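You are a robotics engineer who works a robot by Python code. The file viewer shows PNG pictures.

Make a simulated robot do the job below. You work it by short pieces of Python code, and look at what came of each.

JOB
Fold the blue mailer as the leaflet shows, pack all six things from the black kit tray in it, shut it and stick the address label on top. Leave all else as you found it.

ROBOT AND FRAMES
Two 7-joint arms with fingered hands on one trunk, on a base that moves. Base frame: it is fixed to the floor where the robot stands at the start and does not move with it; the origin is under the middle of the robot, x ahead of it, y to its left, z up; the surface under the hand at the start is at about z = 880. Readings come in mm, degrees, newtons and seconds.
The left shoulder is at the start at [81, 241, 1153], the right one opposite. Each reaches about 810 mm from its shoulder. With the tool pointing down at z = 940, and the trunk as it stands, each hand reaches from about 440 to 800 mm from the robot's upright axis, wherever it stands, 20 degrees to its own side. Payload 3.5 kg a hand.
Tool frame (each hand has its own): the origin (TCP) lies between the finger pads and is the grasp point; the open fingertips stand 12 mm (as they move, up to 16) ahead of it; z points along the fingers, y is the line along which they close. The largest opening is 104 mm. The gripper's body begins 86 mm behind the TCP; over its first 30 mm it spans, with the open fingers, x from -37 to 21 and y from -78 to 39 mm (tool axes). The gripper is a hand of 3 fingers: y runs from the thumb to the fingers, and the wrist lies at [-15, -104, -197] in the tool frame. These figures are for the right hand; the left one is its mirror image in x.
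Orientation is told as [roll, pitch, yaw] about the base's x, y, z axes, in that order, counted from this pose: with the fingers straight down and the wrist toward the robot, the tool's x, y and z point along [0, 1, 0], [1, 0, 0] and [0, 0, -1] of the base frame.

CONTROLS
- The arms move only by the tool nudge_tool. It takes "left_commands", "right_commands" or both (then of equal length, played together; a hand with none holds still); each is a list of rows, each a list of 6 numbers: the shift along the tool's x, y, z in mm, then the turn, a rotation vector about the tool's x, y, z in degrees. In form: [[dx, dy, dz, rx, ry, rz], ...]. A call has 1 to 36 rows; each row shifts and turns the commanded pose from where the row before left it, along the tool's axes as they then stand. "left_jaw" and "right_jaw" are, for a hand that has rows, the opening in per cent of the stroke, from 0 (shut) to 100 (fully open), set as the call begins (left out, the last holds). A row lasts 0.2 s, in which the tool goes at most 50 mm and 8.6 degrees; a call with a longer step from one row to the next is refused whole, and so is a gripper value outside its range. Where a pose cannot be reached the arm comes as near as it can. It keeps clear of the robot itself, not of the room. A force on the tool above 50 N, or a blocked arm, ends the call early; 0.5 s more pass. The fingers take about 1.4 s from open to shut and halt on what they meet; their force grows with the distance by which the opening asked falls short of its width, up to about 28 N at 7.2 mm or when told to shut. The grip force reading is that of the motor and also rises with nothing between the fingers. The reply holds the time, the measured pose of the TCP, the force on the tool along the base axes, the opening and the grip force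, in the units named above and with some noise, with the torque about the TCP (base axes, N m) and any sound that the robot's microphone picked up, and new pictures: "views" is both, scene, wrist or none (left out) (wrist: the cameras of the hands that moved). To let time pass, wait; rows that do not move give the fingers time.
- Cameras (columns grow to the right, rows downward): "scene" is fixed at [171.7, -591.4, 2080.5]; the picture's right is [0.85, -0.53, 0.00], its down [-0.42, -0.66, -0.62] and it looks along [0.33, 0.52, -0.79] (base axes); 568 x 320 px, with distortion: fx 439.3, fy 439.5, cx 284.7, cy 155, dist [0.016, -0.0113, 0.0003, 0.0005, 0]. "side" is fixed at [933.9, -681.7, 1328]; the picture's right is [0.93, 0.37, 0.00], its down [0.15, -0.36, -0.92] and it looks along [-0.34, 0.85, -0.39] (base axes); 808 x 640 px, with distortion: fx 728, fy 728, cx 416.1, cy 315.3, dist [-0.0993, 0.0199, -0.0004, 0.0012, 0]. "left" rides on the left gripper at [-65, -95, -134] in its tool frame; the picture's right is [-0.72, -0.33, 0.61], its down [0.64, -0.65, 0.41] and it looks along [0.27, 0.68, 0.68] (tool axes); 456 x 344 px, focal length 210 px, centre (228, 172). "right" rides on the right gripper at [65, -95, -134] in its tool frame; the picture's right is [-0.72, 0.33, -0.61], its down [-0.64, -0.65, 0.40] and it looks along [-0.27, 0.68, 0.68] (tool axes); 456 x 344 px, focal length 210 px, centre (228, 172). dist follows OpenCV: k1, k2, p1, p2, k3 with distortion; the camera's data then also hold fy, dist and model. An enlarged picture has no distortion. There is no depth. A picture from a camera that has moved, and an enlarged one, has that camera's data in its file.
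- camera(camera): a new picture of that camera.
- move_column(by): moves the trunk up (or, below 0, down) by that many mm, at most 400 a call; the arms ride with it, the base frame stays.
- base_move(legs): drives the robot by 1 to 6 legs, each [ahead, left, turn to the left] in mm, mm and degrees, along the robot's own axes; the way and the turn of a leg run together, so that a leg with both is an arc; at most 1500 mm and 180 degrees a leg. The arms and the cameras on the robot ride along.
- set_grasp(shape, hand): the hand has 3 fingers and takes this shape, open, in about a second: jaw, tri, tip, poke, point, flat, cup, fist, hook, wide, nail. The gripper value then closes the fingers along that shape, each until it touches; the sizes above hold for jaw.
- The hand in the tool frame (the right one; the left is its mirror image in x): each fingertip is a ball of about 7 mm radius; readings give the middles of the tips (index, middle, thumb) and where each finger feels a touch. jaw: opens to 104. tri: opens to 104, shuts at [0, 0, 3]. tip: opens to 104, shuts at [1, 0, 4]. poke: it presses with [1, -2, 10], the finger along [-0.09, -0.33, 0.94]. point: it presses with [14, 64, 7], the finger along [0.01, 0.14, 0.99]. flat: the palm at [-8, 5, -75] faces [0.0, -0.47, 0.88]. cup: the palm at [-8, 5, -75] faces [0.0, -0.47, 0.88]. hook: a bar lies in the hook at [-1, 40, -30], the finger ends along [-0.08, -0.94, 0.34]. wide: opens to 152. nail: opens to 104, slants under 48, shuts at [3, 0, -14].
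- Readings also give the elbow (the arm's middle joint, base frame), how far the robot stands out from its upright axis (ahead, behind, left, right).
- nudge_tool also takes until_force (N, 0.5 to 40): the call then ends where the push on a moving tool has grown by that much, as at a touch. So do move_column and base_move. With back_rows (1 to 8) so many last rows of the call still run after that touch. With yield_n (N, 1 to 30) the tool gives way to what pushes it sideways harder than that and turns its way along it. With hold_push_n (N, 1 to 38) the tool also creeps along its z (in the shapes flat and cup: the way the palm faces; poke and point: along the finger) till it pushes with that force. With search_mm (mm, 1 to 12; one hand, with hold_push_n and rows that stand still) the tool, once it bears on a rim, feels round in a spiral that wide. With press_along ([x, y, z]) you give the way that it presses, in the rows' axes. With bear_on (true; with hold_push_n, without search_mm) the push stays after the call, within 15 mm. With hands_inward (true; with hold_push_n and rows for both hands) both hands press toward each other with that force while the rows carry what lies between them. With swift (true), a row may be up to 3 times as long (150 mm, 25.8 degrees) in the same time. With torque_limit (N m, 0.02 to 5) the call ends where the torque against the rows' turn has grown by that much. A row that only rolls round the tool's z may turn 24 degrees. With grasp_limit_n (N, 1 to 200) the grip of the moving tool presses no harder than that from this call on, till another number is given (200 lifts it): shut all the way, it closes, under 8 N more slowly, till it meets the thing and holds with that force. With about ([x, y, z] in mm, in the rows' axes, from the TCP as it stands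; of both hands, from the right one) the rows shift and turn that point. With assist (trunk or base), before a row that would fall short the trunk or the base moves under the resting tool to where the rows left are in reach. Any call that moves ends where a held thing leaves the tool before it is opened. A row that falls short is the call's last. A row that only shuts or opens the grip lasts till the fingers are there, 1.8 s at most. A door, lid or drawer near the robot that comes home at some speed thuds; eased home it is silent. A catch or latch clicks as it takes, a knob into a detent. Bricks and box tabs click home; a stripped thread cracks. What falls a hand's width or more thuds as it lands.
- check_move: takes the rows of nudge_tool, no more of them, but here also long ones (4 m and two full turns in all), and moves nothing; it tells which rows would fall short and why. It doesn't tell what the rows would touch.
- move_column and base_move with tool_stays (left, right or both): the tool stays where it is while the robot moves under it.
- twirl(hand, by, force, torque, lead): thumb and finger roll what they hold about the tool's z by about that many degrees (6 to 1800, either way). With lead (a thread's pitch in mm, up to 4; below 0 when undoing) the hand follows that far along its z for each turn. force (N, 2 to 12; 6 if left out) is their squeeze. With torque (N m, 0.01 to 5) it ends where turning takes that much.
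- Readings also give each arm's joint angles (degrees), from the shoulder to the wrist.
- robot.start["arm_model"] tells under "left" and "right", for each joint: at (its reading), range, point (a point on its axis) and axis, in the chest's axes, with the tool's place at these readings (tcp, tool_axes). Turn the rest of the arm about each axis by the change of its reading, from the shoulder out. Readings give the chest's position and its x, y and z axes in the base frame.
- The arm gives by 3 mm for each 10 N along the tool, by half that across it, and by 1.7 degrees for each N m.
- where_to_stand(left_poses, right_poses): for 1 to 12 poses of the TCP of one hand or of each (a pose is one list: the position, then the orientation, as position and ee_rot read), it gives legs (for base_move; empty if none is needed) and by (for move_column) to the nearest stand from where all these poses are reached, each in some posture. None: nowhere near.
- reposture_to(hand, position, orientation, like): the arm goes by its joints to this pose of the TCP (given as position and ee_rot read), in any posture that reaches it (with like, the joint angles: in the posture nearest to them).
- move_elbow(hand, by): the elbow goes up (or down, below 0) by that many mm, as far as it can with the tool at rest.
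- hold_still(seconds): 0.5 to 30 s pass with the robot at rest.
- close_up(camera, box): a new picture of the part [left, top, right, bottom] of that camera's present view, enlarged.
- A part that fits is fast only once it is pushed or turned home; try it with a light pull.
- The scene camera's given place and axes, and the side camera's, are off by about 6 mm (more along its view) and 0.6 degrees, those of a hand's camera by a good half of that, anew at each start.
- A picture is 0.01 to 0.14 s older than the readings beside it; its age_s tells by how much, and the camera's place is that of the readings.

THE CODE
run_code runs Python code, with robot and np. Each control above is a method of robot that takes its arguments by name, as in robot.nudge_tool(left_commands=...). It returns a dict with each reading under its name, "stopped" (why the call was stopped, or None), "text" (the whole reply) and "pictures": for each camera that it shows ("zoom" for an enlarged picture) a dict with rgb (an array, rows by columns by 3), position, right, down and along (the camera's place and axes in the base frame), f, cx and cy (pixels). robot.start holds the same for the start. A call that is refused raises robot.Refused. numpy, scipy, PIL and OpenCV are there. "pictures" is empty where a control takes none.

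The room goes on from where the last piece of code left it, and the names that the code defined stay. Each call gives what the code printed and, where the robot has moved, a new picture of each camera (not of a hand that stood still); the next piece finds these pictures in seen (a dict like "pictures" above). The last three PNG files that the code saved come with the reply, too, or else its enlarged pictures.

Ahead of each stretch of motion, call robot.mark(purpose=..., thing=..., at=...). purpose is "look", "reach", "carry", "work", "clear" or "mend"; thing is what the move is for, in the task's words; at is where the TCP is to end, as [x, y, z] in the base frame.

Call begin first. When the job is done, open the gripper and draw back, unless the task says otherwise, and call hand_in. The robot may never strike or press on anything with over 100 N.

Request:
begin()

```text
The code runs in /workdir/runs/start0.
time: 0.0
left_position: [443.2, 361.8, 1146.5]
left_ee_rot: [0.1, 0.0, -0.2]
left_contact_force: [0.6, -0.5, -0.3]
left_moment: [0.02, 0.01, 0.01]
left_gripper_width: 103.9
left_grasp_force: 0.0
left_shape: jaw
left_fingertips: [[-6.2, 57.3, 1.9], [10.9, 58.8, 4.4], [0.5, -59.0, 2.1]]
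left_joint angles: [76.7, 62.4, -15.9, 118.0, 75.3, -115.1, 35.6]
left_elbow: [226.9, 506.1, 1120.8]
right_position: [520.0, -88.1, 1102.0]
right_ee_rot: [-0.1, 0.0, -0.1]
right_contact_force: [-0.5, -0.5, 1.0]
right_moment: [0.01, 0.0, -0.02]
right_gripper_width: 103.5
right_grasp_force: 0.1
right_shape: jaw
right_fingertips: [[5.7, 58.0, 2.5], [-10.2, 58.7, 4.5], [0.0, -58.8, 2.2]]
right_joint angles: [102.4, 26.1, -64.2, 107.4, -117.6, 106.3, -109.8]
right_elbow: [362.1, -350.5, 1179.2]
trunk travel left (down, up): [-250.0, 504.0]
robot x, y, heading: [0.5, -1.6, -0.0]
stands out: [596.0, 240.0, 581.0, 418.0]
chest position: [62.1, 0.8, 1155.7]
chest axes: [[0.9853, 0.0, -0.1709], [0.0, 1.0, 0.0], [0.1709, 0.0, 0.9853]]
at 0 s; pictures: scene, right, left, side
```

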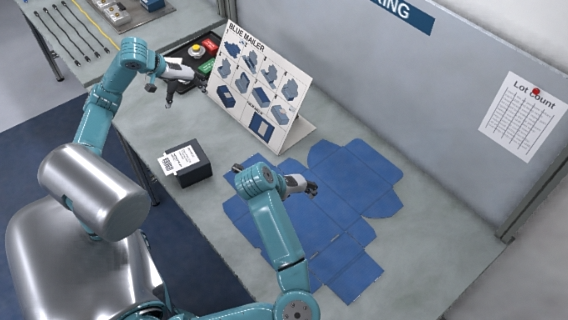

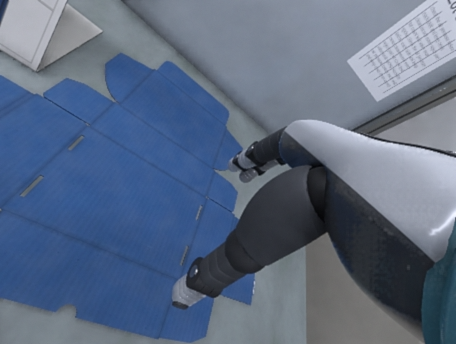

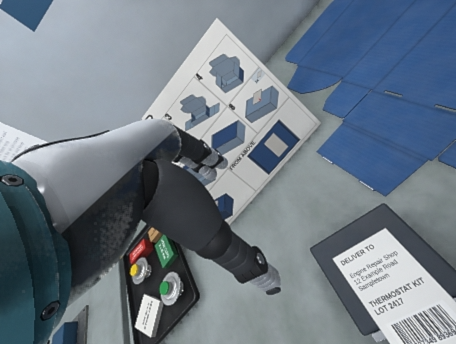

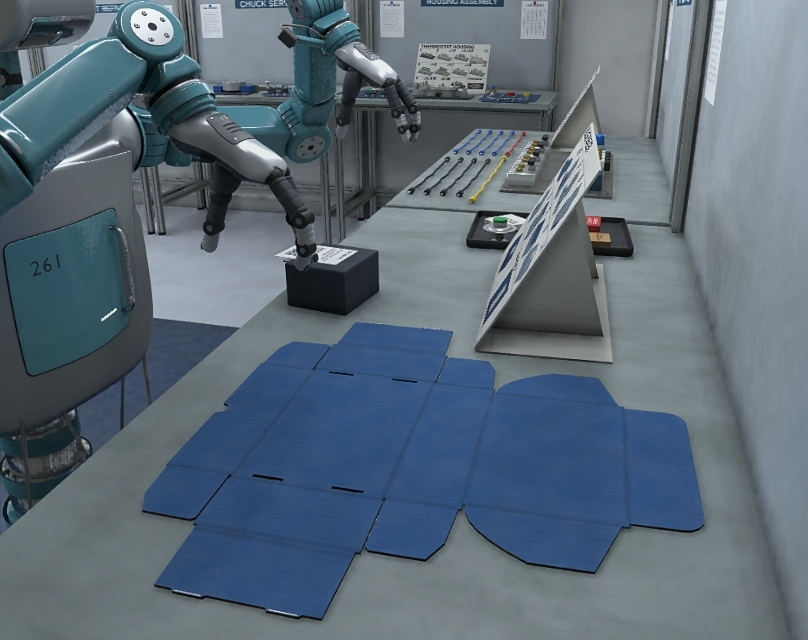

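```python
import numpy as np, cv2, json
from PIL import Image
print(robot.start.keys())
print(robot.start['arm_model'])
r=robot.close_up(camera='scene', box=[195,15,325,160])
z=r['pictures']['zoom']; print({k:(v if k!='rgb' else v.shape) for k,v in z.items()})
Image.fromarray(z['rgb']).save('leaf.png')
r=robot.close_up(camera='left', box=[120,10,330,230])
Image.fromarray(r['pictures']['zoom']['rgb']).save('leaf2.png')
r=robot.close_up(camera='scene', box=[160,20,240,100])
Image.fromarray(r['pictures']['zoom']['rgb']).save('tray.png')
```

```text
dict_keys(['stopped', 'text', 'time', 'left_position', 'left_ee_rot', 'left_contact_force', 'left_moment', 'left_gripper_width', 'left_grasp_force', 'left_shape', 'left_fingertips', 'left_joint angles', 'left_elbow', 'right_position', 'right_ee_rot', 'right_contact_force', 'right_moment', 'right_gripper_width', 'right_grasp_force', 'right_shape', 'right_fingertips', 'right_joint angles', 'right_elbow', 'trunk travel left (down, up)', 'robot x, y, heading', 'stands out', 'chest position', 'chest axes', 'pictures', 'arm_model'])
{'left': {'at': [76.68, 62.41, -15.93, 118.02, 75.33, -115.12, 35.63], 'range': [[-66.0, 170.0], [-23.0, 147.0], [-147.0, 147.0], [2.0, 144.0], [-164.0, 164.0], [-115.0, 115.0], [-172.0, 172.0]], 'point': [[20.0, 173.5, 0.0], [20.0, 240.5, 0.0], [60.8, 320.7, -9.7], [169.1, 504.2, -6.9], [203.9, 477.8, 75.9], [240.4, 377.8, 232.4], [280.5, 377.8, 194.8]], 'axis': [[0.0, -1.0, 0.0], [0.2304, 0.0, 0.9731], [-0.4507, -0.8863, 0.1067], [0.7661, -0.4454, -0.4634], [-0.1928, 0.5286, -0.8267], [-0.3991, -0.8119, -0.4261], [-0.7298, 0.0, 0.6836]], 'slides': [False, False, False, False, False, False, False], 'tcp': [377.1, 362.7, 56.0], 'tool_axes': [[0.001, 1.0, 0.0011], [0.9852, -0.0012, 0.1715], [0.1715, 0.0009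, -0.9852]]}, 'right': {'at': [102.41, 26.1, -64.19, 107.37, -117.57, 106.29, -109.82], 'range': [[-66.0, 170.0], [-23.0, 147.0], [-147.0, 147.0], [2.0, 144.0], [-164.0, 164.0], [-115.0, 115.0], [-172.0, 172.0]], 'point': [[20.0, -173.5, 0.0], [20.0, -240.5, 0.0], [99.4, -280.3, 17.5], [292.9, -350.0, 72.9], [321.1, -274.7, 120.8], [324.5, -103.7, 202.1], [364.6, -103.7, 164.5]], 'axis': [[0.0, -1.0, 0.0], [0.2149, 0.0, -0.9766], [0.8771, -0.4399, 0.193], [-0.3805, -0.3909, 0.8381], [0.018, 0.903, 0.4294], [-0.6435, 0.3391, -0.6862], [0.7294, 0.0001, -0.684]], 'slides': [False, False, False, False, False, False, False], 'tcp': [461.1, -88.6, 25.6], 'tool_axes': [[0.0, 1.0, 0.0001], [0.9853, 0.0, 0.1709], [0.1709, 0.0001, -0.9853]]}}
{'position': array([ 171.7, -591.4, 2080.5]), 'right': array([ 0.8453, -0.5343,  0.    ]), 'down': array([-0.42  , -0.6646, -0.618 ]), 'along': array([ 0.3302,  0.5224, -0.7862]), 'f': 968.4, 'cx': 338.3, 'cy': 308.0, 'age_s': 0.041, 'rgb': (319, 568, 3)}
at 0 s; pictures: leaf.png, leaf2.png, tray.png
```

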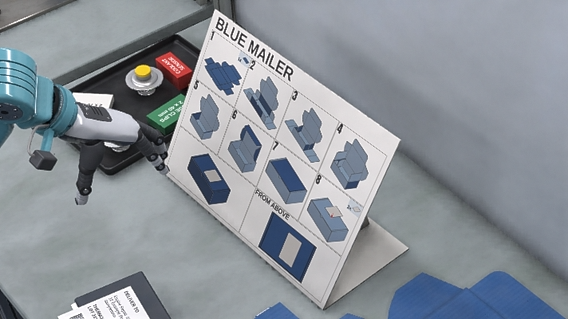

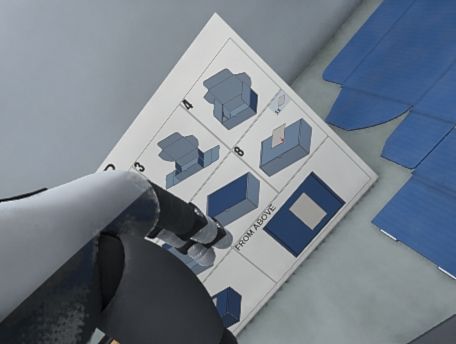

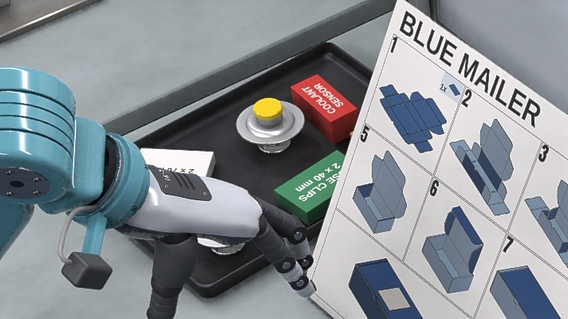

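```python
def zoom(cam, box, name, scale=1.0):
    r=robot.close_up(camera=cam, box=[int(b) for b in box])
    z=r['pictures']['zoom']
    im=Image.fromarray(z['rgb'])
    if scale!=1: im=im.resize((int(im.width*scale),int(im.height*scale)),Image.LANCZOS)
    im.save(name)
    return z
z1=zoom('scene',[205,35,285,80],'a.png',2)
z2=zoom('scene',[245,55,325,110],'b.png',2)
z3=zoom('scene',[205,65,295,120],'c.png',2)
```

```text
at 0 s; pictures: a.png, b.png, c.png
```

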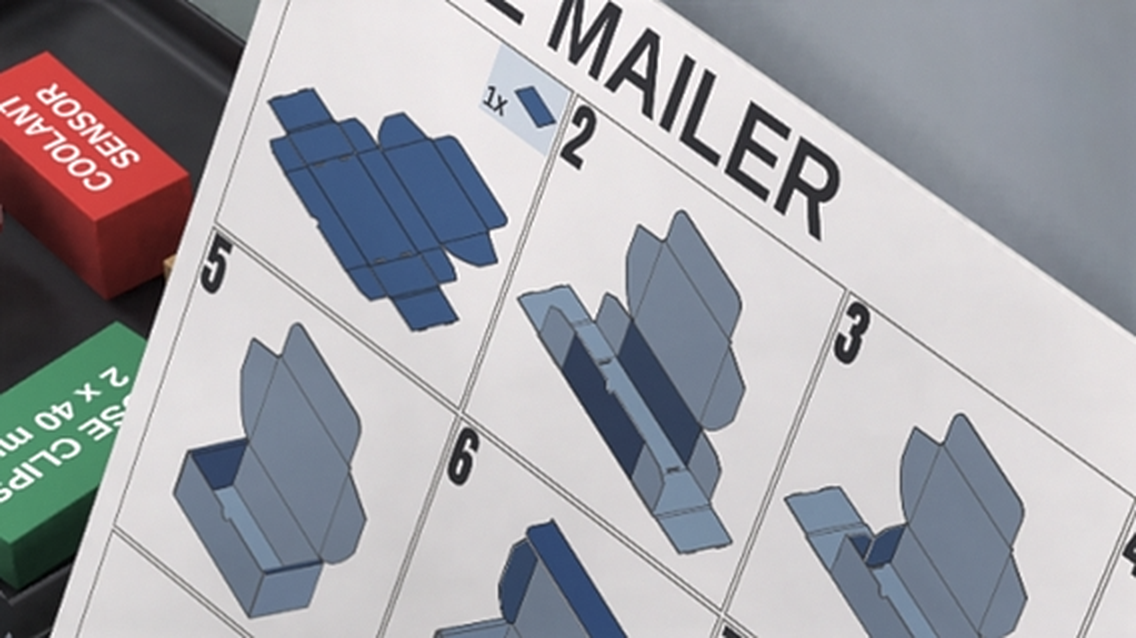

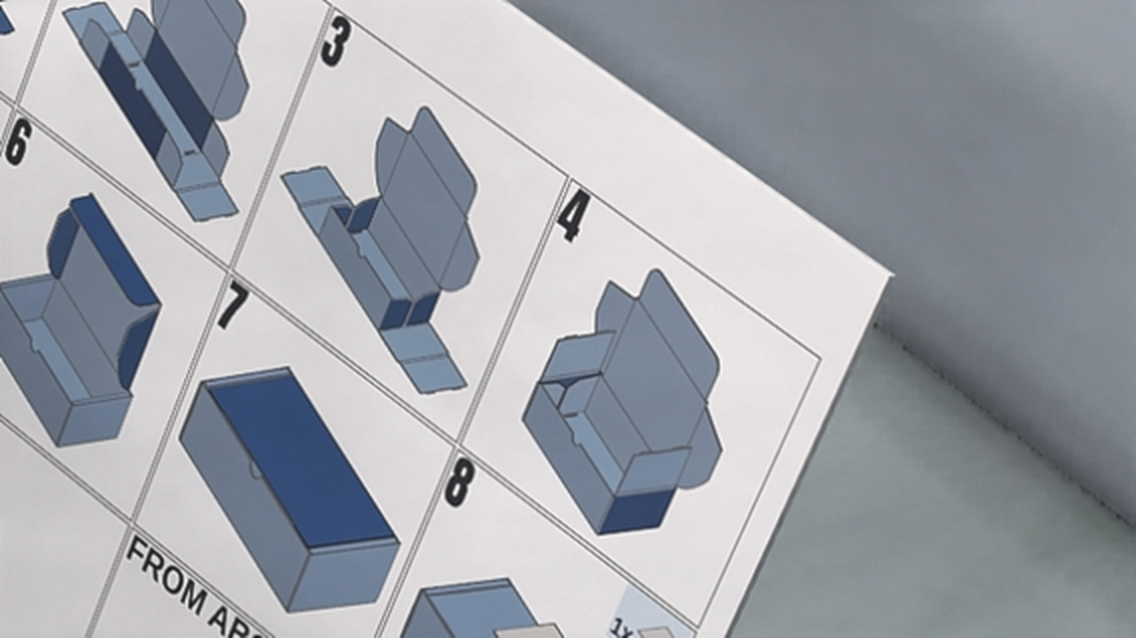

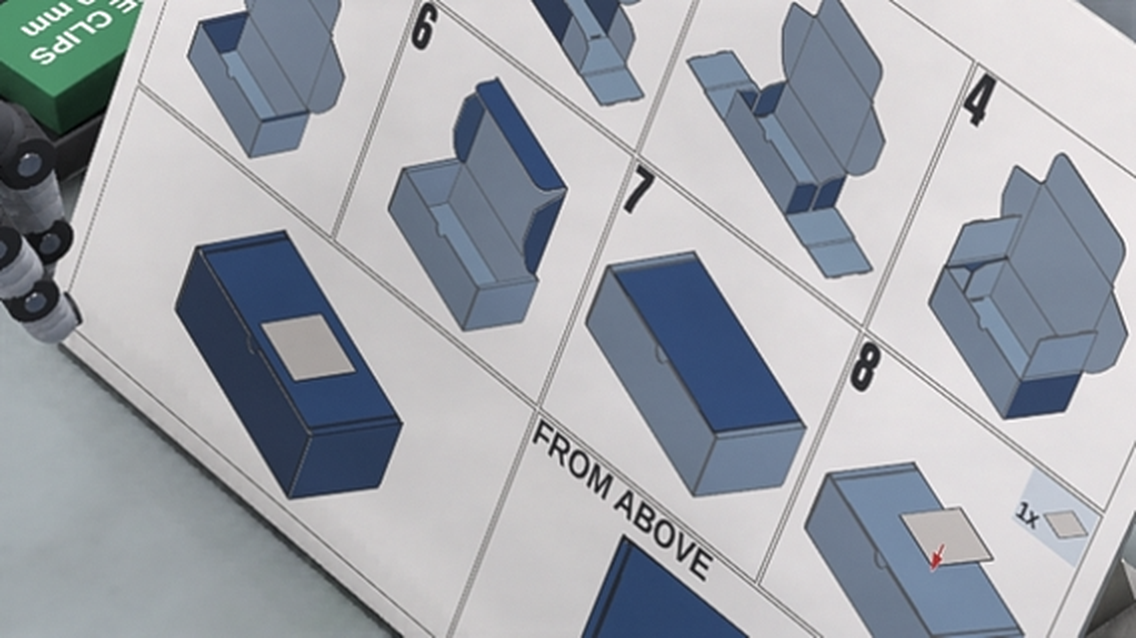

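```python
z4=zoom('side',[120,290,440,640],'a.png',1.5)
z5=zoom('side',[400,330,720,600],'b.png',1.5)
z6=zoom('scene',[210,125,420,315],'c.png',2)
for z in (z4,z5,z6): print({k:(v if k!='rgb' else v.shape) for k,v in z.items()})
for k,z in robot.start['pictures'].items(): print(k,{k:(v if k!='rgb' else v.shape) for k,v in z.items()})
```

```text
{'position': array([ 933.9, -681.7, 1328. ]), 'right': array([0.9284, 0.3716, 0.    ]), 'down': array([ 0.1458, -0.3642, -0.9198]), 'along': array([-0.3418,  0.854 , -0.3923]), 'f': 1285.5, 'cx': 654.4, 'cy': 45.4, 'age_s': 0.044, 'rgb': (641, 808, 3)}
{'position': array([ 933.9, -681.7, 1328. ]), 'right': array([0.9284, 0.3716, 0.    ]), 'down': array([ 0.1458, -0.3642, -0.9198]), 'along': array([-0.3418,  0.854 , -0.3923]), 'f': 1670.9, 'cx': 63.1, 'cy': -33.8, 'age_s': 0.044, 'rgb': (641, 808, 3)}
{'position': array([ 171.7, -591.4, 2080.5]), 'right': array([ 0.8453, -0.5343,  0.    ]), 'down': array([-0.42  , -0.6646, -0.618 ]), 'along': array([ 0.3302,  0.5224, -0.7862]), 'f': 739.4, 'cx': 233.1, 'cy': 50.4, 'age_s': 0.041, 'rgb': (319, 568, 3)}
scene {'position': array([ 171.7, -591.4, 2080.5]), 'right': array([ 0.8453, -0.5343,  0.    ]), 'down': array([-0.42  , -0.6646, -0.618 ]), 'along': array([ 0.3302,  0.5224, -0.7862]), 'f': 439.3, 'cx': 284.7, 'cy': 155.0, 'fy': 439.5, 'dist': array([ 0.016 , -0.0113,  0.0003,  0.0005,  0.    ]), 'model': 'radial', 'age_s': 0.041, 'rgb': (320, 568, 3)}
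right {'position': array([ 425.4,  -23.5, 1237.4]), 'right': array([ 0.3272, -0.719 ,  0.6133]), 'down': array([-0.6524, -0.6413, -0.4039]), 'along': array([ 0.6836, -0.268 , -0.6789]), 'f': 209.9, 'cx': 228.0, 'cy': 172.0, 'age_s': 0.028, 'rgb': (344, 456, 3)}
left {'position': array([ 347.5,  298.9, 1281.2]), 'right': array([-0.3257, -0.7192, -0.6137]), 'down': array([-0.6522,  0.6409, -0.4049]), 'along': array([ 0.6845,  0.2683, -0.6778]), 'f': 209.9, 'cx': 228.0, 'cy': 172.0, 'age_s': 0.028, 'rgb': (344, 456, 3)}
side {'position': array([ 933.9, -681.7, 1328. ]), 'right': array([0.9284, 0.3716, 0.    ]), 'down': array([ 0.1458, -0.3642, -0.9198]), 'along': array([-0.3418,  0.854 , -0.3923]), 'f': 728.0, 'cx': 416.1, 'cy': 315.3, 'fy': 728.0, 'dist': array([-0.0993,  0.0199, -0.0004,  0.0012,  0.    ]), 'model': 'radial', 'age_s': 0.044, 'rgb': (640, 808, 3)}
at 0 s; pictures: a.png, b.png, c.png
```

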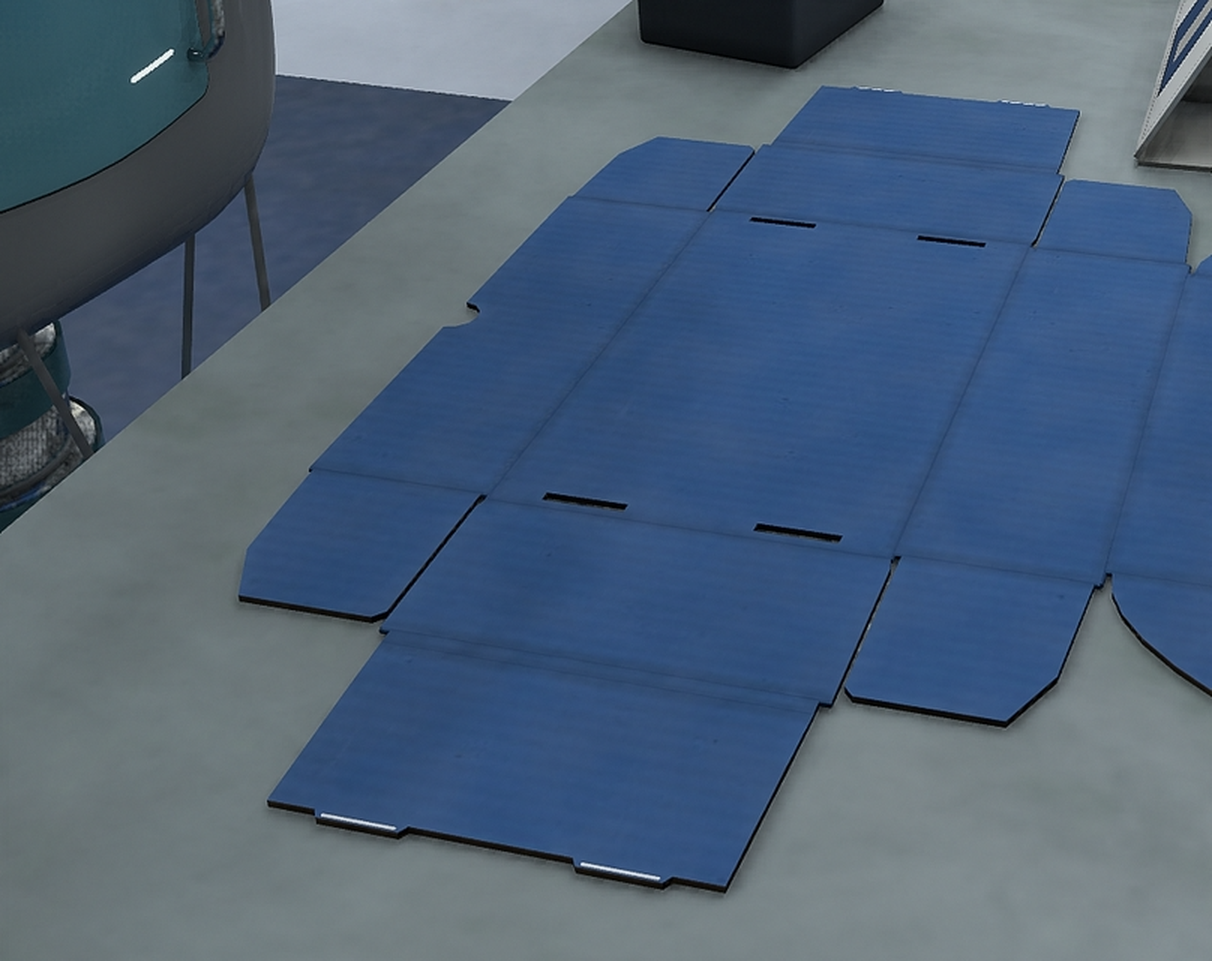

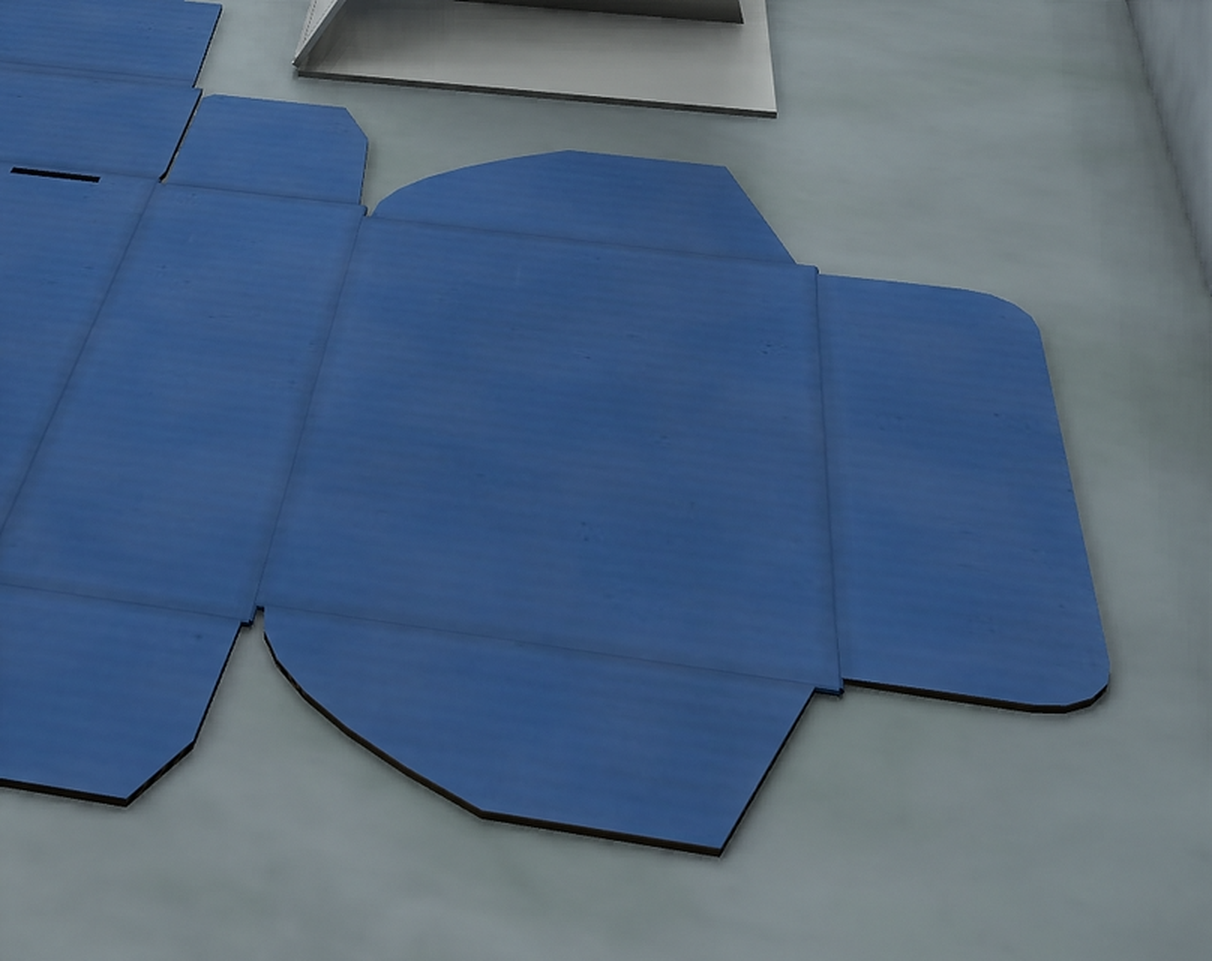

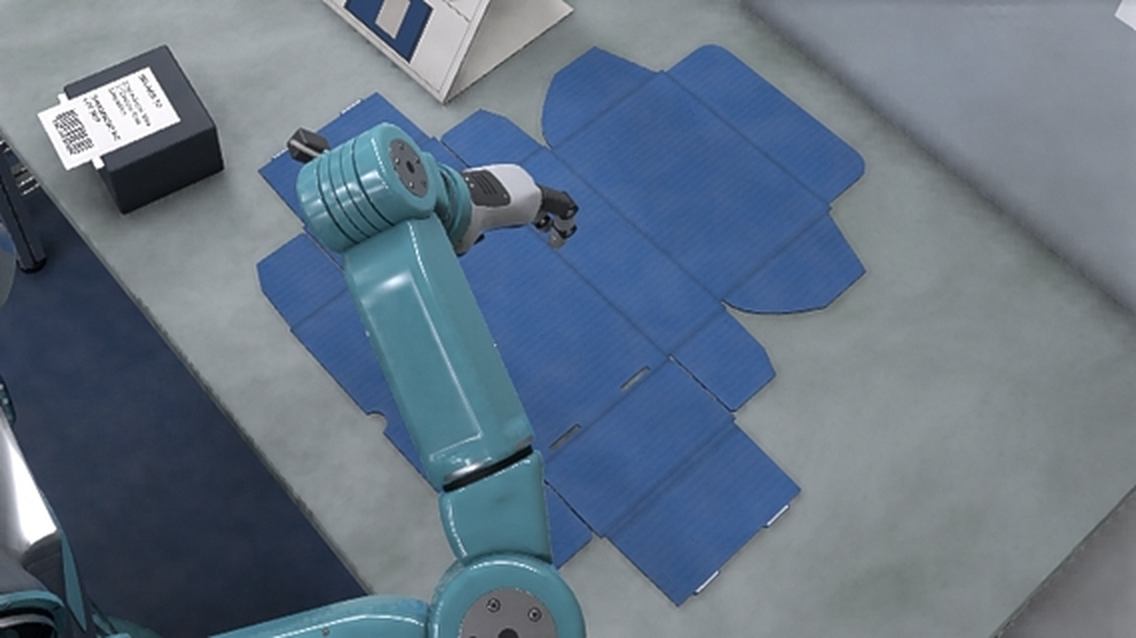

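```python
def ray(z,u,v,s=1.0):
    u=(u+0.5)/s-0.5; v=(v+0.5)/s-0.5
    x=(u-z['cx'])/z['f']; y=(v-z['cy'])/z.get('fy',z['f'])
    if 'dist' in z:
        K=np.array([[z['f'],0,z['cx']],[0,z['fy'],z['cy']],[0,0,1.]])
        x,y=cv2.undistortPoints(np.array([[[u,v]]],float),K,np.array(z['dist']))[0,0]
    d=x*np.array(z['right'])+y*np.array(z['down'])+np.array(z['along'])
    return np.array(z['position'],float),d/np.linalg.norm(d)
def onz(z,u,v,h,s=1.0):
    p,d=ray(z,u,v,s); return p+d*(h-p[2])/d[2]
def proj(z,P):
    P=np.atleast_2d(np.array(P,float))-z['position']
    w=P@z['along']; x=P@z['right']/w; y=P@z['down']/w
    if 'dist' in z:
        k1,k2,p1,p2,k3=z['dist']; r2=x*x+y*y; f=1+k1*r2+k2*r2*r2+k3*r2**3
        x,y=x*f+2*p1*x*y+p2*(r2+2*x*x), y*f+p1*(r2+2*y*y)+2*p2*x*y
    return np.stack([x*z['f']+z['cx'],y*z.get('fy',z['f'])+z['cy']],-1)
def tri(*rays):
    A=np.zeros((3,3));b=np.zeros(3)
    for p,d in rays:
        M=np.eye(3)-np.outer(d,d);A+=M;b+=M@p
    X=np.linalg.solve(A,b)
    return X,[round(float(np.linalg.norm(np.cross(X-p,d))),1) for p,d in rays]
def ortho(z,h,xr,yr,res=1.0):
    xs=np.arange(xr[1],xr[0],-res); ys=np.arange(yr[1],yr[0],-res)
    X,Y=np.meshgrid(xs,ys,indexing='ij')
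    uv=proj(z,np.stack([X.ravel(),Y.ravel(),np.full(X.size,h)],-1)).reshape(X.shape+(2,)).astype(np.float32)
    im=cv2.remap(np.ascontiguousarray(z['rgb']),uv[...,0],uv[...,1],cv2.INTER_CUBIC)
    return im
np.set_printoptions(precision=1,suppress=True,linewidth=150)
pts4={'base FR':(487,495),'base BR':(897,556),'base FL':(711,211),'base BL':(1034,245),'front top R':(311,468),'front top L':(568,197),
'earFR tip':(239,596),'earFR tip2':(372,616),'side R top F':(381,628),'side R top B':(831,704),'inner R F':(268,800),'inner R B':(725,886),
'inner L F':(822,87),'inner L B':(1079,110),'side L top F':(762,145),'side L top B':(1063,175),'back top R':(1103,585),'back top L':(1188,264),
'slotR1a':(546,493),'slotR1b':(628,505),'slotR2a':(757,524),'slotR2b':(842,536),'earBR a':(846,690),'earBR b':(1006,720),'earBR c':(1057,679),'notch a':(467,303),'notch b':(441,327)}
for k,(u,v) in pts4.items(): print(k,onz(z4,u,v,883,1.5))
pts5={'lid hinge R':(259,606),'lid hinge L':(366,213),'lid front R':(842,690),'lid front L':(818,268),'tuck R':(1108,672),'tuck L':(1038,325),'tuck Rb':(1060,706),'wingR a':(483,812),'wingR b':(721,849),'wingR c':(814,690),'wingL a':(568,151),'wingL b':(726,167)}
for k,(u,v) in pts5.items(): print(k,onz(z5,u,v,883,1.5))
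print('tri')
print(tri(ray(z4,268,800,1.5),ray(z6,678,604,2)))
print(tri(ray(z4,725,886,1.5),ray(z6,801,491,2)))
print(tri(ray(z4,1079,110,1.5),ray(z6,376,93,2)))
print(tri(ray(z4,822,87,1.5),ray(z6,259,171,2)))
print(tri(ray(z5,721,849,1.5),ray(z6,865,270,2)))
print(tri(ray(z5,568,151,1.5),ray(z6,595,47,2)))
P=robot.start['pictures']
ims=[ortho(P[c],883,(250,950),(-500,400),1.0) for c in ('scene','side','right','left')]
Image.fromarray(np.vstack([np.hstack(ims[:2]),np.hstack(ims[2:])])).save('a.png')
```

```text
base FR [ 524.8 -175.3  883. ]
base BR [ 687.7 -150.8  883. ]
base FL [487.9  67.3 883. ]
base BL [650.7  94.  883. ]
front top R [ 449.5 -186.1  883. ]
front top L [412.7  53.9 883. ]
earFR tip [ 478.1 -259.4  883. ]
earFR tip2 [ 529.4 -250.7  883. ]
side R top F [ 536.5 -254.8  883. ]
side R top B [ 699.5 -230.7  883. ]
inner R F [ 555.6 -334.6  883. ]
inner R B [ 704.3 -311.9  883. ]
inner L F [471.  227.5 883. ]
inner L B [618.8 252.  883. ]
side L top F [475.4 145.4 883. ]
side L top B [638.  171.3 883. ]
back top R [ 763.6 -138.5  883. ]
back top L [725.2 103.4 883. ]
slotR1a [ 545.2 -165.7  883. ]
slotR1b [ 578.9 -160.6  883. ]
slotR2a [ 630.5 -152.8  883. ]
slotR2b [ 663.6 -147.5  883. ]
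earBR a [ 701.2 -222.8  883. ]
earBR b [ 756.1 -216.2  883. ]
earBR c [ 765.  -191.4  883. ]
notch a [429.1 -54.7 883. ]
notch b [431.1 -76.9 883. ]
lid hinge R [ 763.2 -131.5  883. ]
lid hinge L [728.2  97.2 883. ]
lid front R [ 919.2 -107.3  883. ]
lid front L [885.5 117.9 883. ]
tuck R [985. -73. 883.]
tuck L [958.6 106.8 883. ]
tuck Rb [973.6 -92.4 883. ]
wingR a [ 841.1 -188.1  883. ]
wingR b [ 898.4 -179.   883. ]
wingR c [ 912.2 -110.1  883. ]
wingL a [786.1 172.4 883. ]
wingL b [844.  181.7 883. ]
tri
(array([ 545.6, -324.7,  871.1]), [0.6, 0.6])
(array([ 696.7, -301.3,  868.8]), [1.1, 1.1])
(array([608.4, 276. , 869.3]), [2.8, 2.8])
(array([457.6, 250.7, 870.2]), [1.8, 1.8])
(array([ 896.2, -161.1,  865.7]), [1.5, 1.5])
(array([800.3, 165.1, 902.5]), [18.2, 18.2])
at 0 s; pictures: a.png
```

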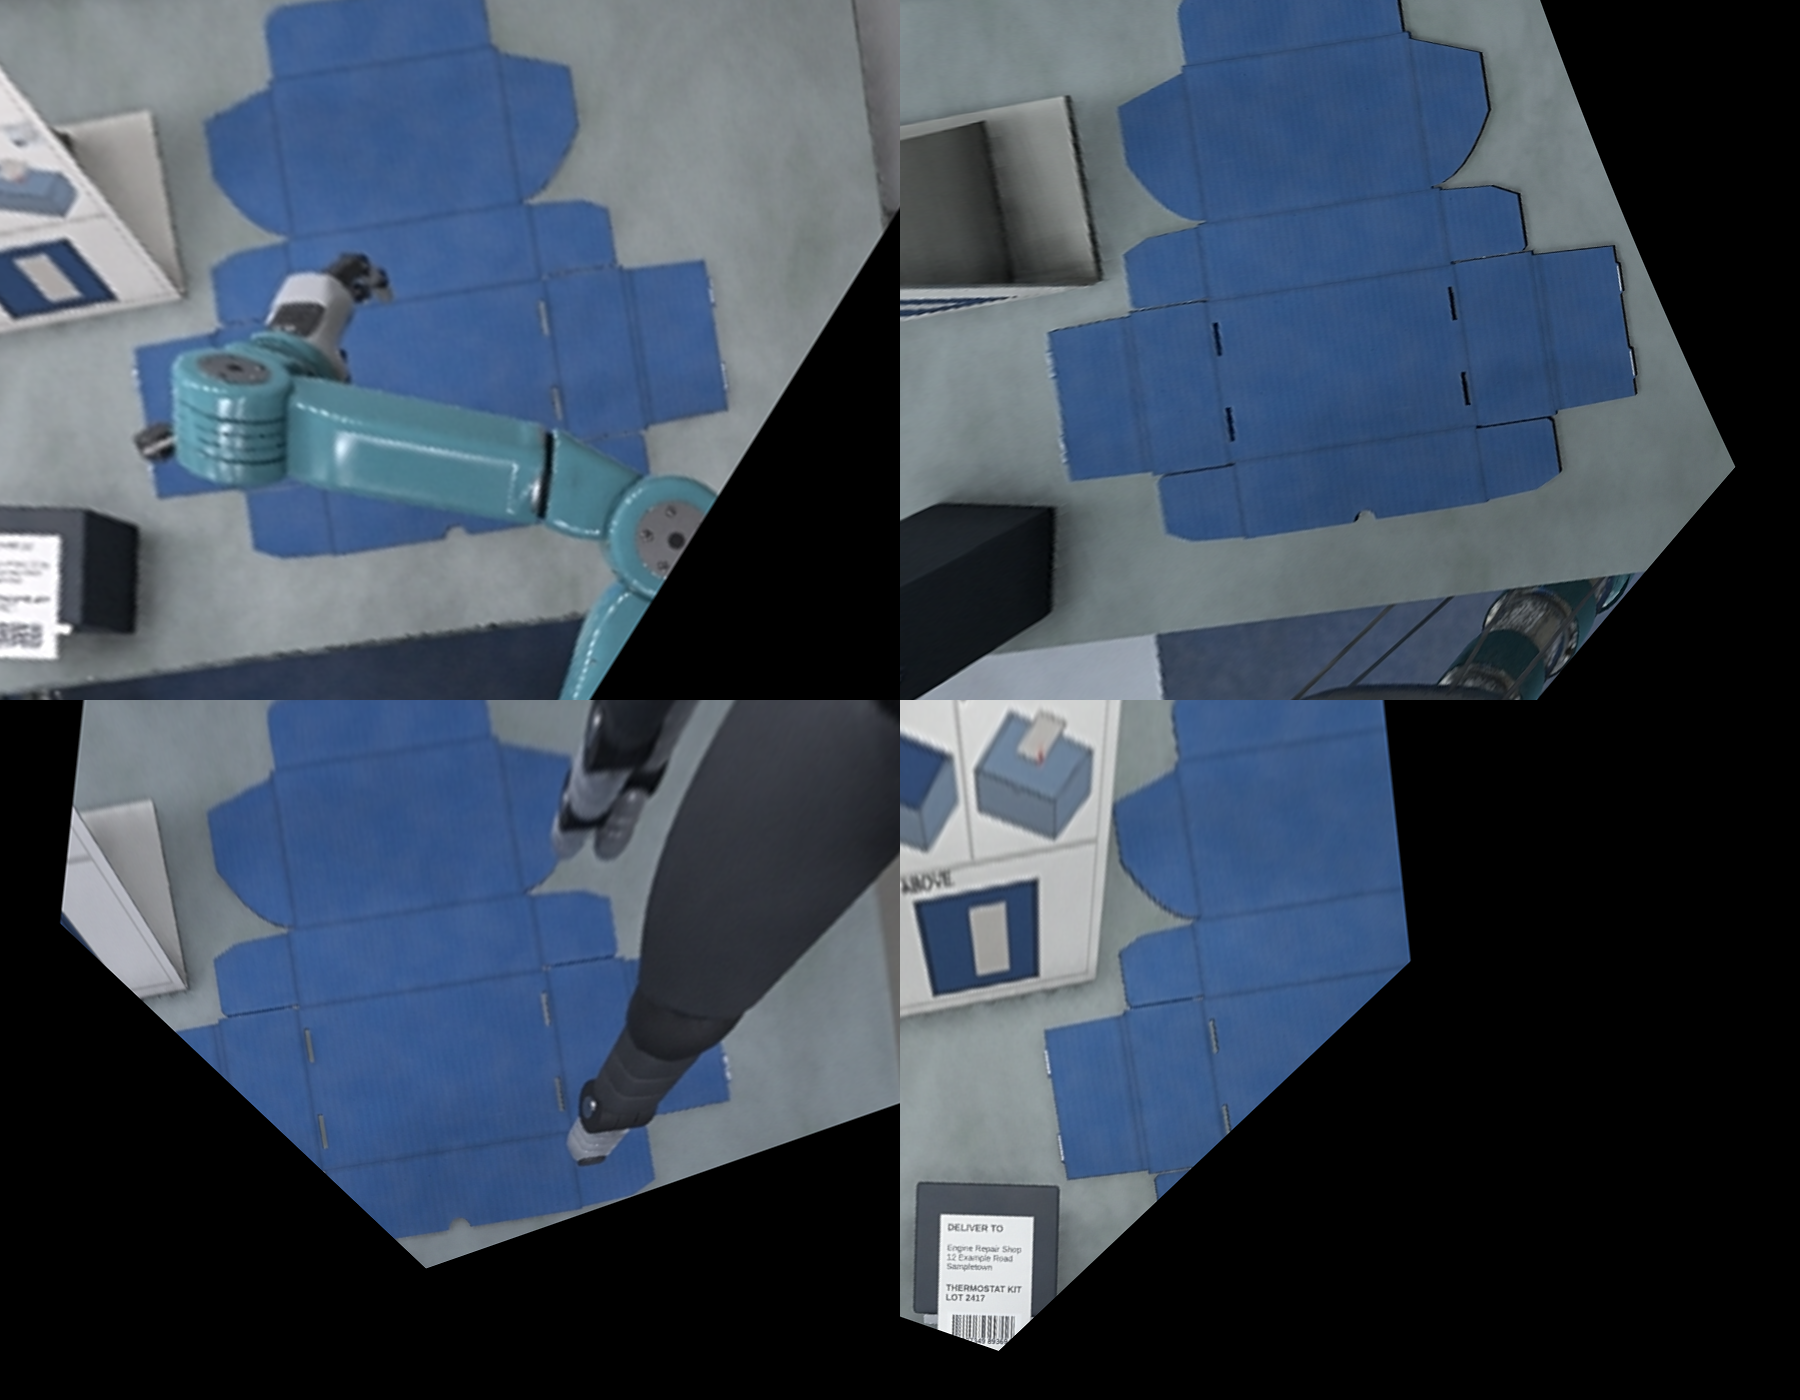

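```python
zr1=zoom('right',[0,40,260,344],'a.png',3)
zl1=zoom('left',[270,0,456,210],'b.png',3)
zs1=zoom('side',[135,480,335,630],'c.png',1.5)
```

```text
at 0 s; pictures: a.png, b.png, c.png
```

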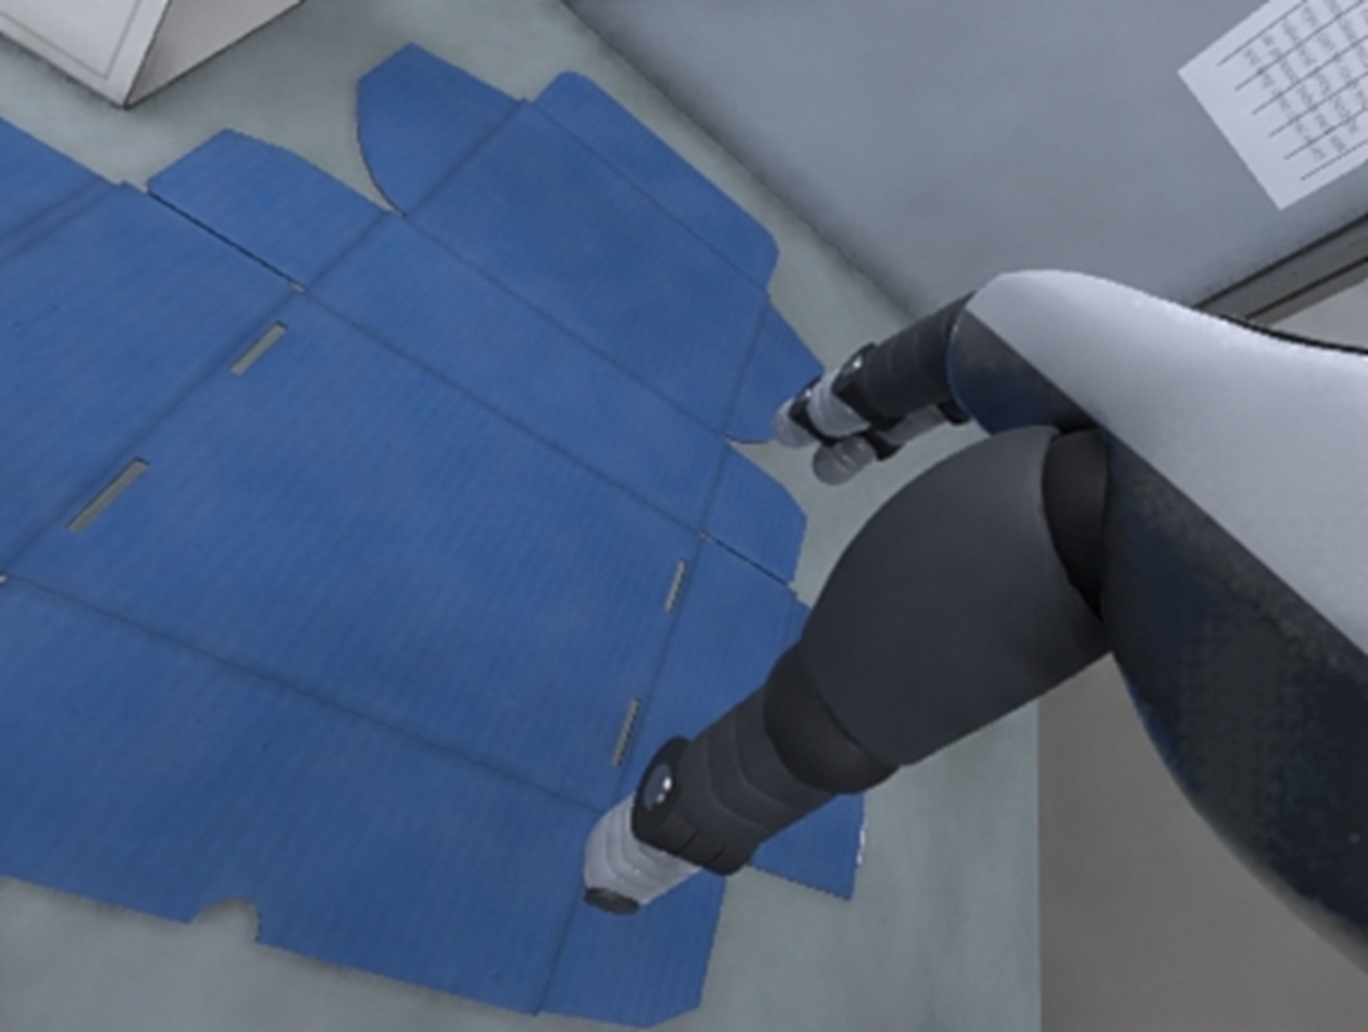

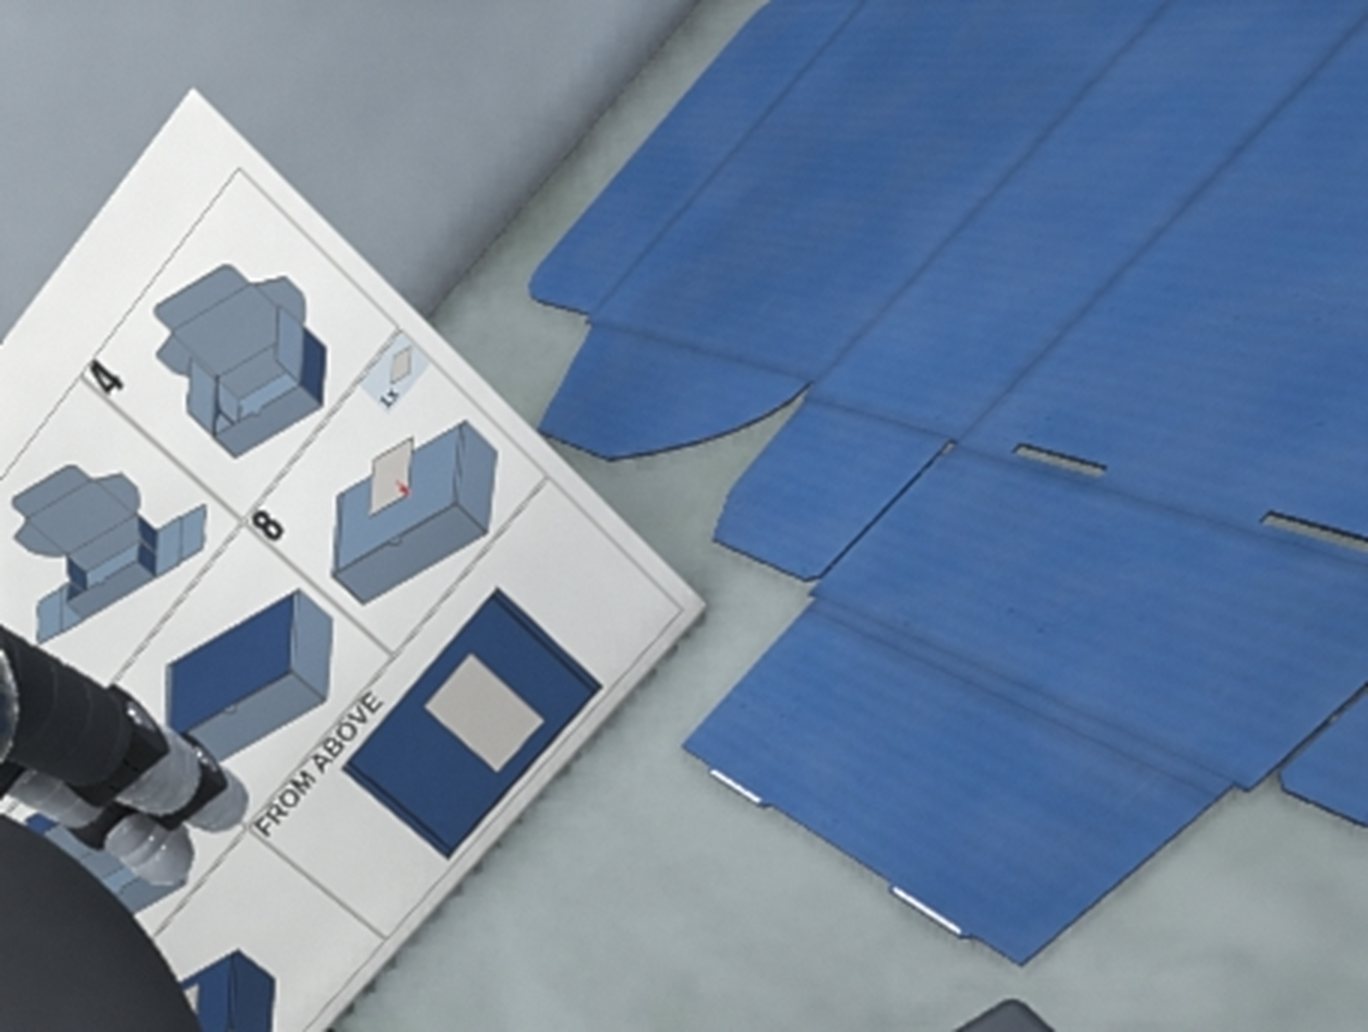

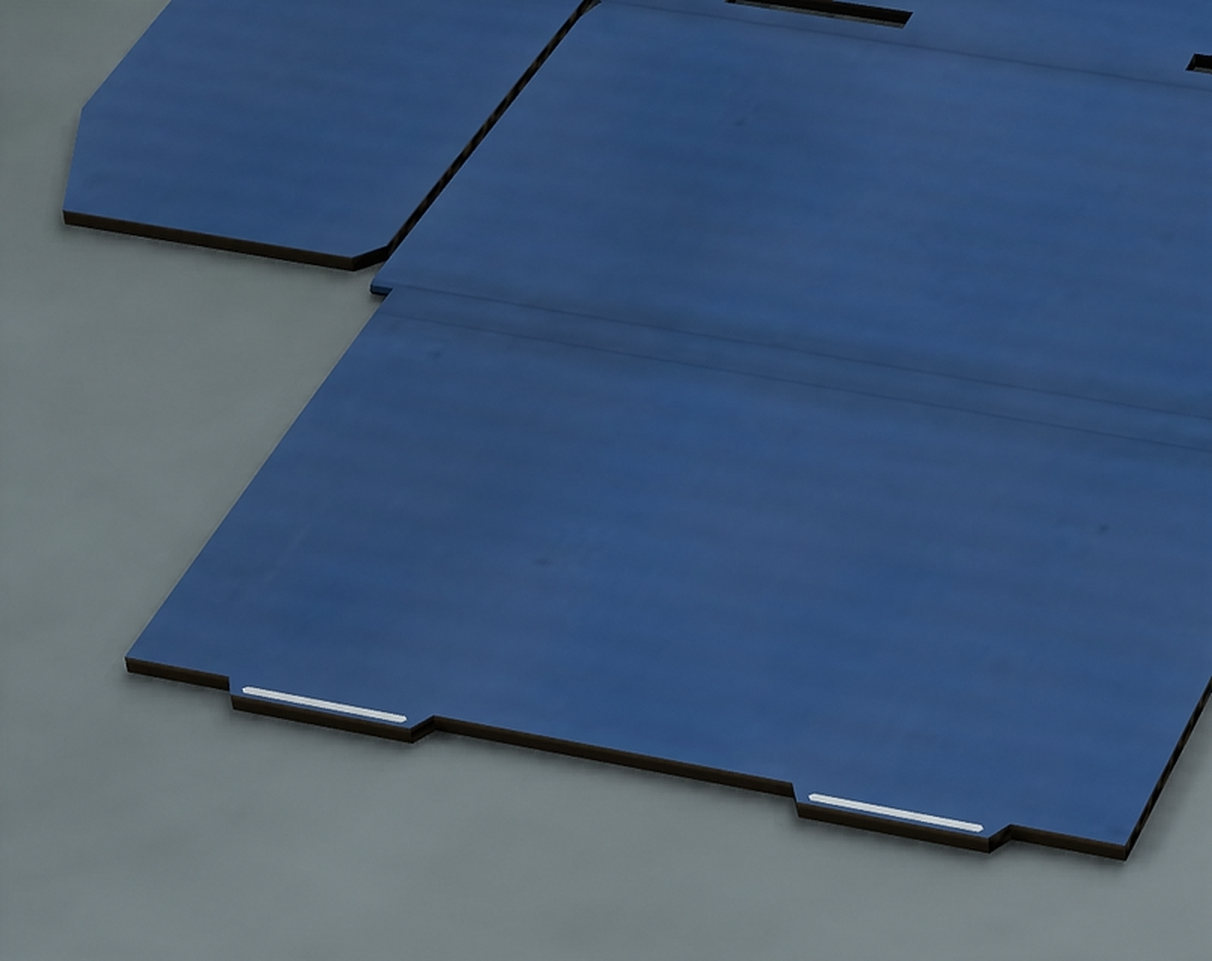

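```python
from scipy.optimize import least_squares
from scipy.spatial.transform import Rotation as Rot
obs=[]
def add(cam,z,s,d):
    for k,(u,v) in d.items(): obs.append((cam,z,k,(u+0.5)/s-0.5,(v+0.5)/s-0.5))
add('right',zr1,3,{'bBL':(302,289),'bBR':(703,535),'bFL':(3,578),'lhL':(403,214),'lhR':(727,439),'lfL':(525,100),'wLa':(358,82),'wLb':(411,43),'sLB':(124,183),'eBLb':(225,129),'ftR':(539,1014),'na':(191,922),'nb':(258,943),'iRF':(851,899),
 'sl1':(281,323),'sl2':(237,375),'sl3':(141,459),'sl4':(75,532),'sr1':(682,560),'sr2':(670,611),'sr3':(636,700),'sr4':(616,765),'eBRb':(806,517)})
add('left',zl1,3,{'bBL':(952,442),'lhL':(811,384),'lfL':(587,320),'wLa':(610,459),'iLB':(682,747),'iLF':(1022,964),'sLB':(808,593),'sLF':(1248,791),'eBLb':(714,540),'sl1':(1015,449),'sl2':(1105,470),'sl3':(1264,518)})
add('side',z4,1.5,{'bFR':(484,495),'bBR':(897,556),'bFL':(710,210),'bBL':(1034,244),'ftR':(311,468),'ftL':(568,197),'sRF':(381,627),'sRB':(831,704),'iRF':(268,800),'iRB':(725,886),'iLF':(822,87),'iLB':(1079,110),'sLF':(762,145),'sLB':(1063,175),
 'sr4':(544,496),'sr3':(627,507),'sr2':(756,526),'sr1':(841,538),'sl4':(752,218),'sl3':(815,225),'sl2':(918,237),'sl1':(985,244),'eBRb':(1006,720),'na':(467,303),'nb':(441,327),'eBLb':(1175,190)})
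add('side',z5,1.5,{'lhR':(261,606),'lhL':(370,214),'lfR':(842,690),'lfL':(818,268),'wRa':(483,812),'wRb':(721,849),'wLa':(568,151),'wLb':(726,167)})
add('scene',z6,2,{'iRF':(678,604),'iRB':(801,491),'iLB':(376,93),'iLF':(259,171),'wRb':(865,270),'wLb':(595,47),'wLa':(553,75),'wRa':(825,308),'lhR':(723,302),'lhL':(548,148),'bBR':(671,356),'eBRb':(775,374),'ftL':(291,329),'na':(366,413),'nb':(384,431),'lfL':(664,71),'lfR':(831,212),'sRF':(602,538),'sRB':(737,417),'eBLb':(481,110),'sr1':(647,369),'sr2':(622,390),'sr3':(578,427),'sr4':(552,448)})
names=sorted(set(o[2] for o in obs)); cams=['scene','side','right','left']
def corr(z,dp,dr):
    R=Rot.from_rotvec(np.radians(dr)).as_matrix(); z=dict(z)
    z['position']=np.array(z['position'])+dp
    for k in('right','down','along'): z[k]=R@np.array(z[k])
    return z
X0=np.array([np.mean([onz(o[1],o[3],o[4],875) for o in obs if o[2]==n],0) for n in names])
def res(x,hfix=None):
    C=x[:24].reshape(4,6); h=x[24]; X=x[25:].reshape(-1,3); r=[]
    for cam,z,k,u,v in obs:
        c=C[cams.index(cam)]
        r+=list((proj(corr(z,c[:3],c[3:]),X[names.index(k)])[0]-[u,v])/(0.9 if cam=='side' else 0.6))
    for i,cam in enumerate(cams):
        sp,sr=(4.5,0.4) if i<2 else (2.3,0.25)
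        r+=list(C[i,:3]/sp)+list(C[i,3:]/sr)
    r+=list((X[:,2]-h)/1.0)
    if hfix: r.append((h-hfix)/0.2)
    return np.array(r)
sol=least_squares(res,np.r_[np.zeros(24),875,X0.ravel()],loss='soft_l1')
print(sol.cost,len(sol.fun)); print(np.round(sol.x[:24].reshape(4,6),2).tolist(),sol.x[24])
XB=dict(zip(names,sol.x[25:].reshape(-1,3)))
def frame(XB):
    c=(XB['bFR']+XB['bBR']+XB['bFL']+XB['bBL'])/4
    v=(XB['iLF']+XB['iLB']-XB['iRF']-XB['iRB']); ang=np.degrees(np.arctan2(-v[0],v[1]))
    return c,ang
c,ang=frame(XB); print(c,ang)
Rb=Rot.from_euler('z',ang,degrees=True).as_matrix()
for n in names: print(n,XB[n],(XB[n]-c)@Rb)
```

```text
27.241026374091717 244
[[1.18, -0.17, -1.29, -0.22, -0.47, -0.11], [-0.31, 0.6, -0.6, 0.2, 0.02, 0.15], [3.45, -0.82, -0.97, -0.23, -0.08, -0.2], [-5.67, 0.7, 1.72, 0.09, 0.0, -0.03]] 883.2663752082191
[584.  -37.7 883.5] 8.869627643661666
bBL [647.   98.8 883.7] [ 83.3 125.1   0.3]
bBR [ 685.6 -148.6  883.7] [  83.3 -125.3    0.2]
bFL [482.4  72.6 883.2] [-83.4 124.6  -0.3]
bFR [ 521.  -173.4  883.3] [ -83.2 -124.4   -0.2]
eBLb [693.  182.1 883.1] [141.6 200.3  -0.3]
eBRb [ 754.2 -213.1  883. ] [ 141.1 -199.6   -0.4]
ftL [407.6  58.8 883. ] [-159.4  122.5   -0.4]
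ftR [ 446.2 -183.9  883.1] [-158.7 -123.3   -0.3]
iLB [613.9 257.6 883.4] [ 75.1 287.2  -0.1]
iLF [465.3 233.4 883.2] [-75.4 286.1  -0.2]
iRB [ 702.6 -310.1  883.3] [  75.2 -287.5   -0.2]
iRF [ 553.6 -332.7  883. ] [ -75.5 -286.8   -0.5]
lfL [882.7 124.4 882.8] [320.2 114.1  -0.7]
lfR [ 917.1 -103.6  883.2] [ 319.  -116.5   -0.3]
lhL [726.1 102.8 883.1] [162.1 116.9  -0.3]
lhR [ 761.8 -129.4  884.1] [ 161.5 -118.1    0.6]
na [424.9 -51.1 883. ] [-159.2   11.3   -0.4]
nb [427.7 -73.9 883.3] [-160.   -11.7   -0.1]
sLB [634.  177.5 883.2] [ 82.6 204.9  -0.3]
sLF [470.7 152.1 882.9] [-82.7 205.   -0.6]
sRB [ 697.8 -228.7  883.6] [  83.  -206.3    0.2]
sRF [ 534.2 -253.   883.5] [ -82.4 -205.     0.1]
sl1 [624.8  90.7 883.5] [ 60.1 120.6   0. ]
sl2 [591.9  83.9 883.5] [ 26.6 118.9   0.1]
sl3 [539.3  77.5 883.6] [-26.4 120.7   0.1]
sl4 [506.3  71.3 883.5] [-59.9 119.6   0. ]
sr1 [ 661.1 -145.6  882.9] [  59.6 -118.6   -0.5]
sr2 [ 628.7 -152.3  883.8] [  26.5 -120.2    0.4]
sr3 [ 576.1 -159.2  883. ] [ -26.6 -118.8   -0.5]
sr4 [ 543.3 -165.5  883.5] [ -59.9 -120.     0. ]
wLa [782.5 179.  883. ] [229.6 183.5  -0.5]
wLb [841.  187.8 883.4] [288.7 183.2  -0.1]
wRa [ 839.  -184.8  882.9] [ 229.3 -184.6   -0.6]
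wRb [ 896.6 -175.3  882.9] [ 287.7 -184.1   -0.6]
at 0 s; pictures: none, as the robot has not moved
```

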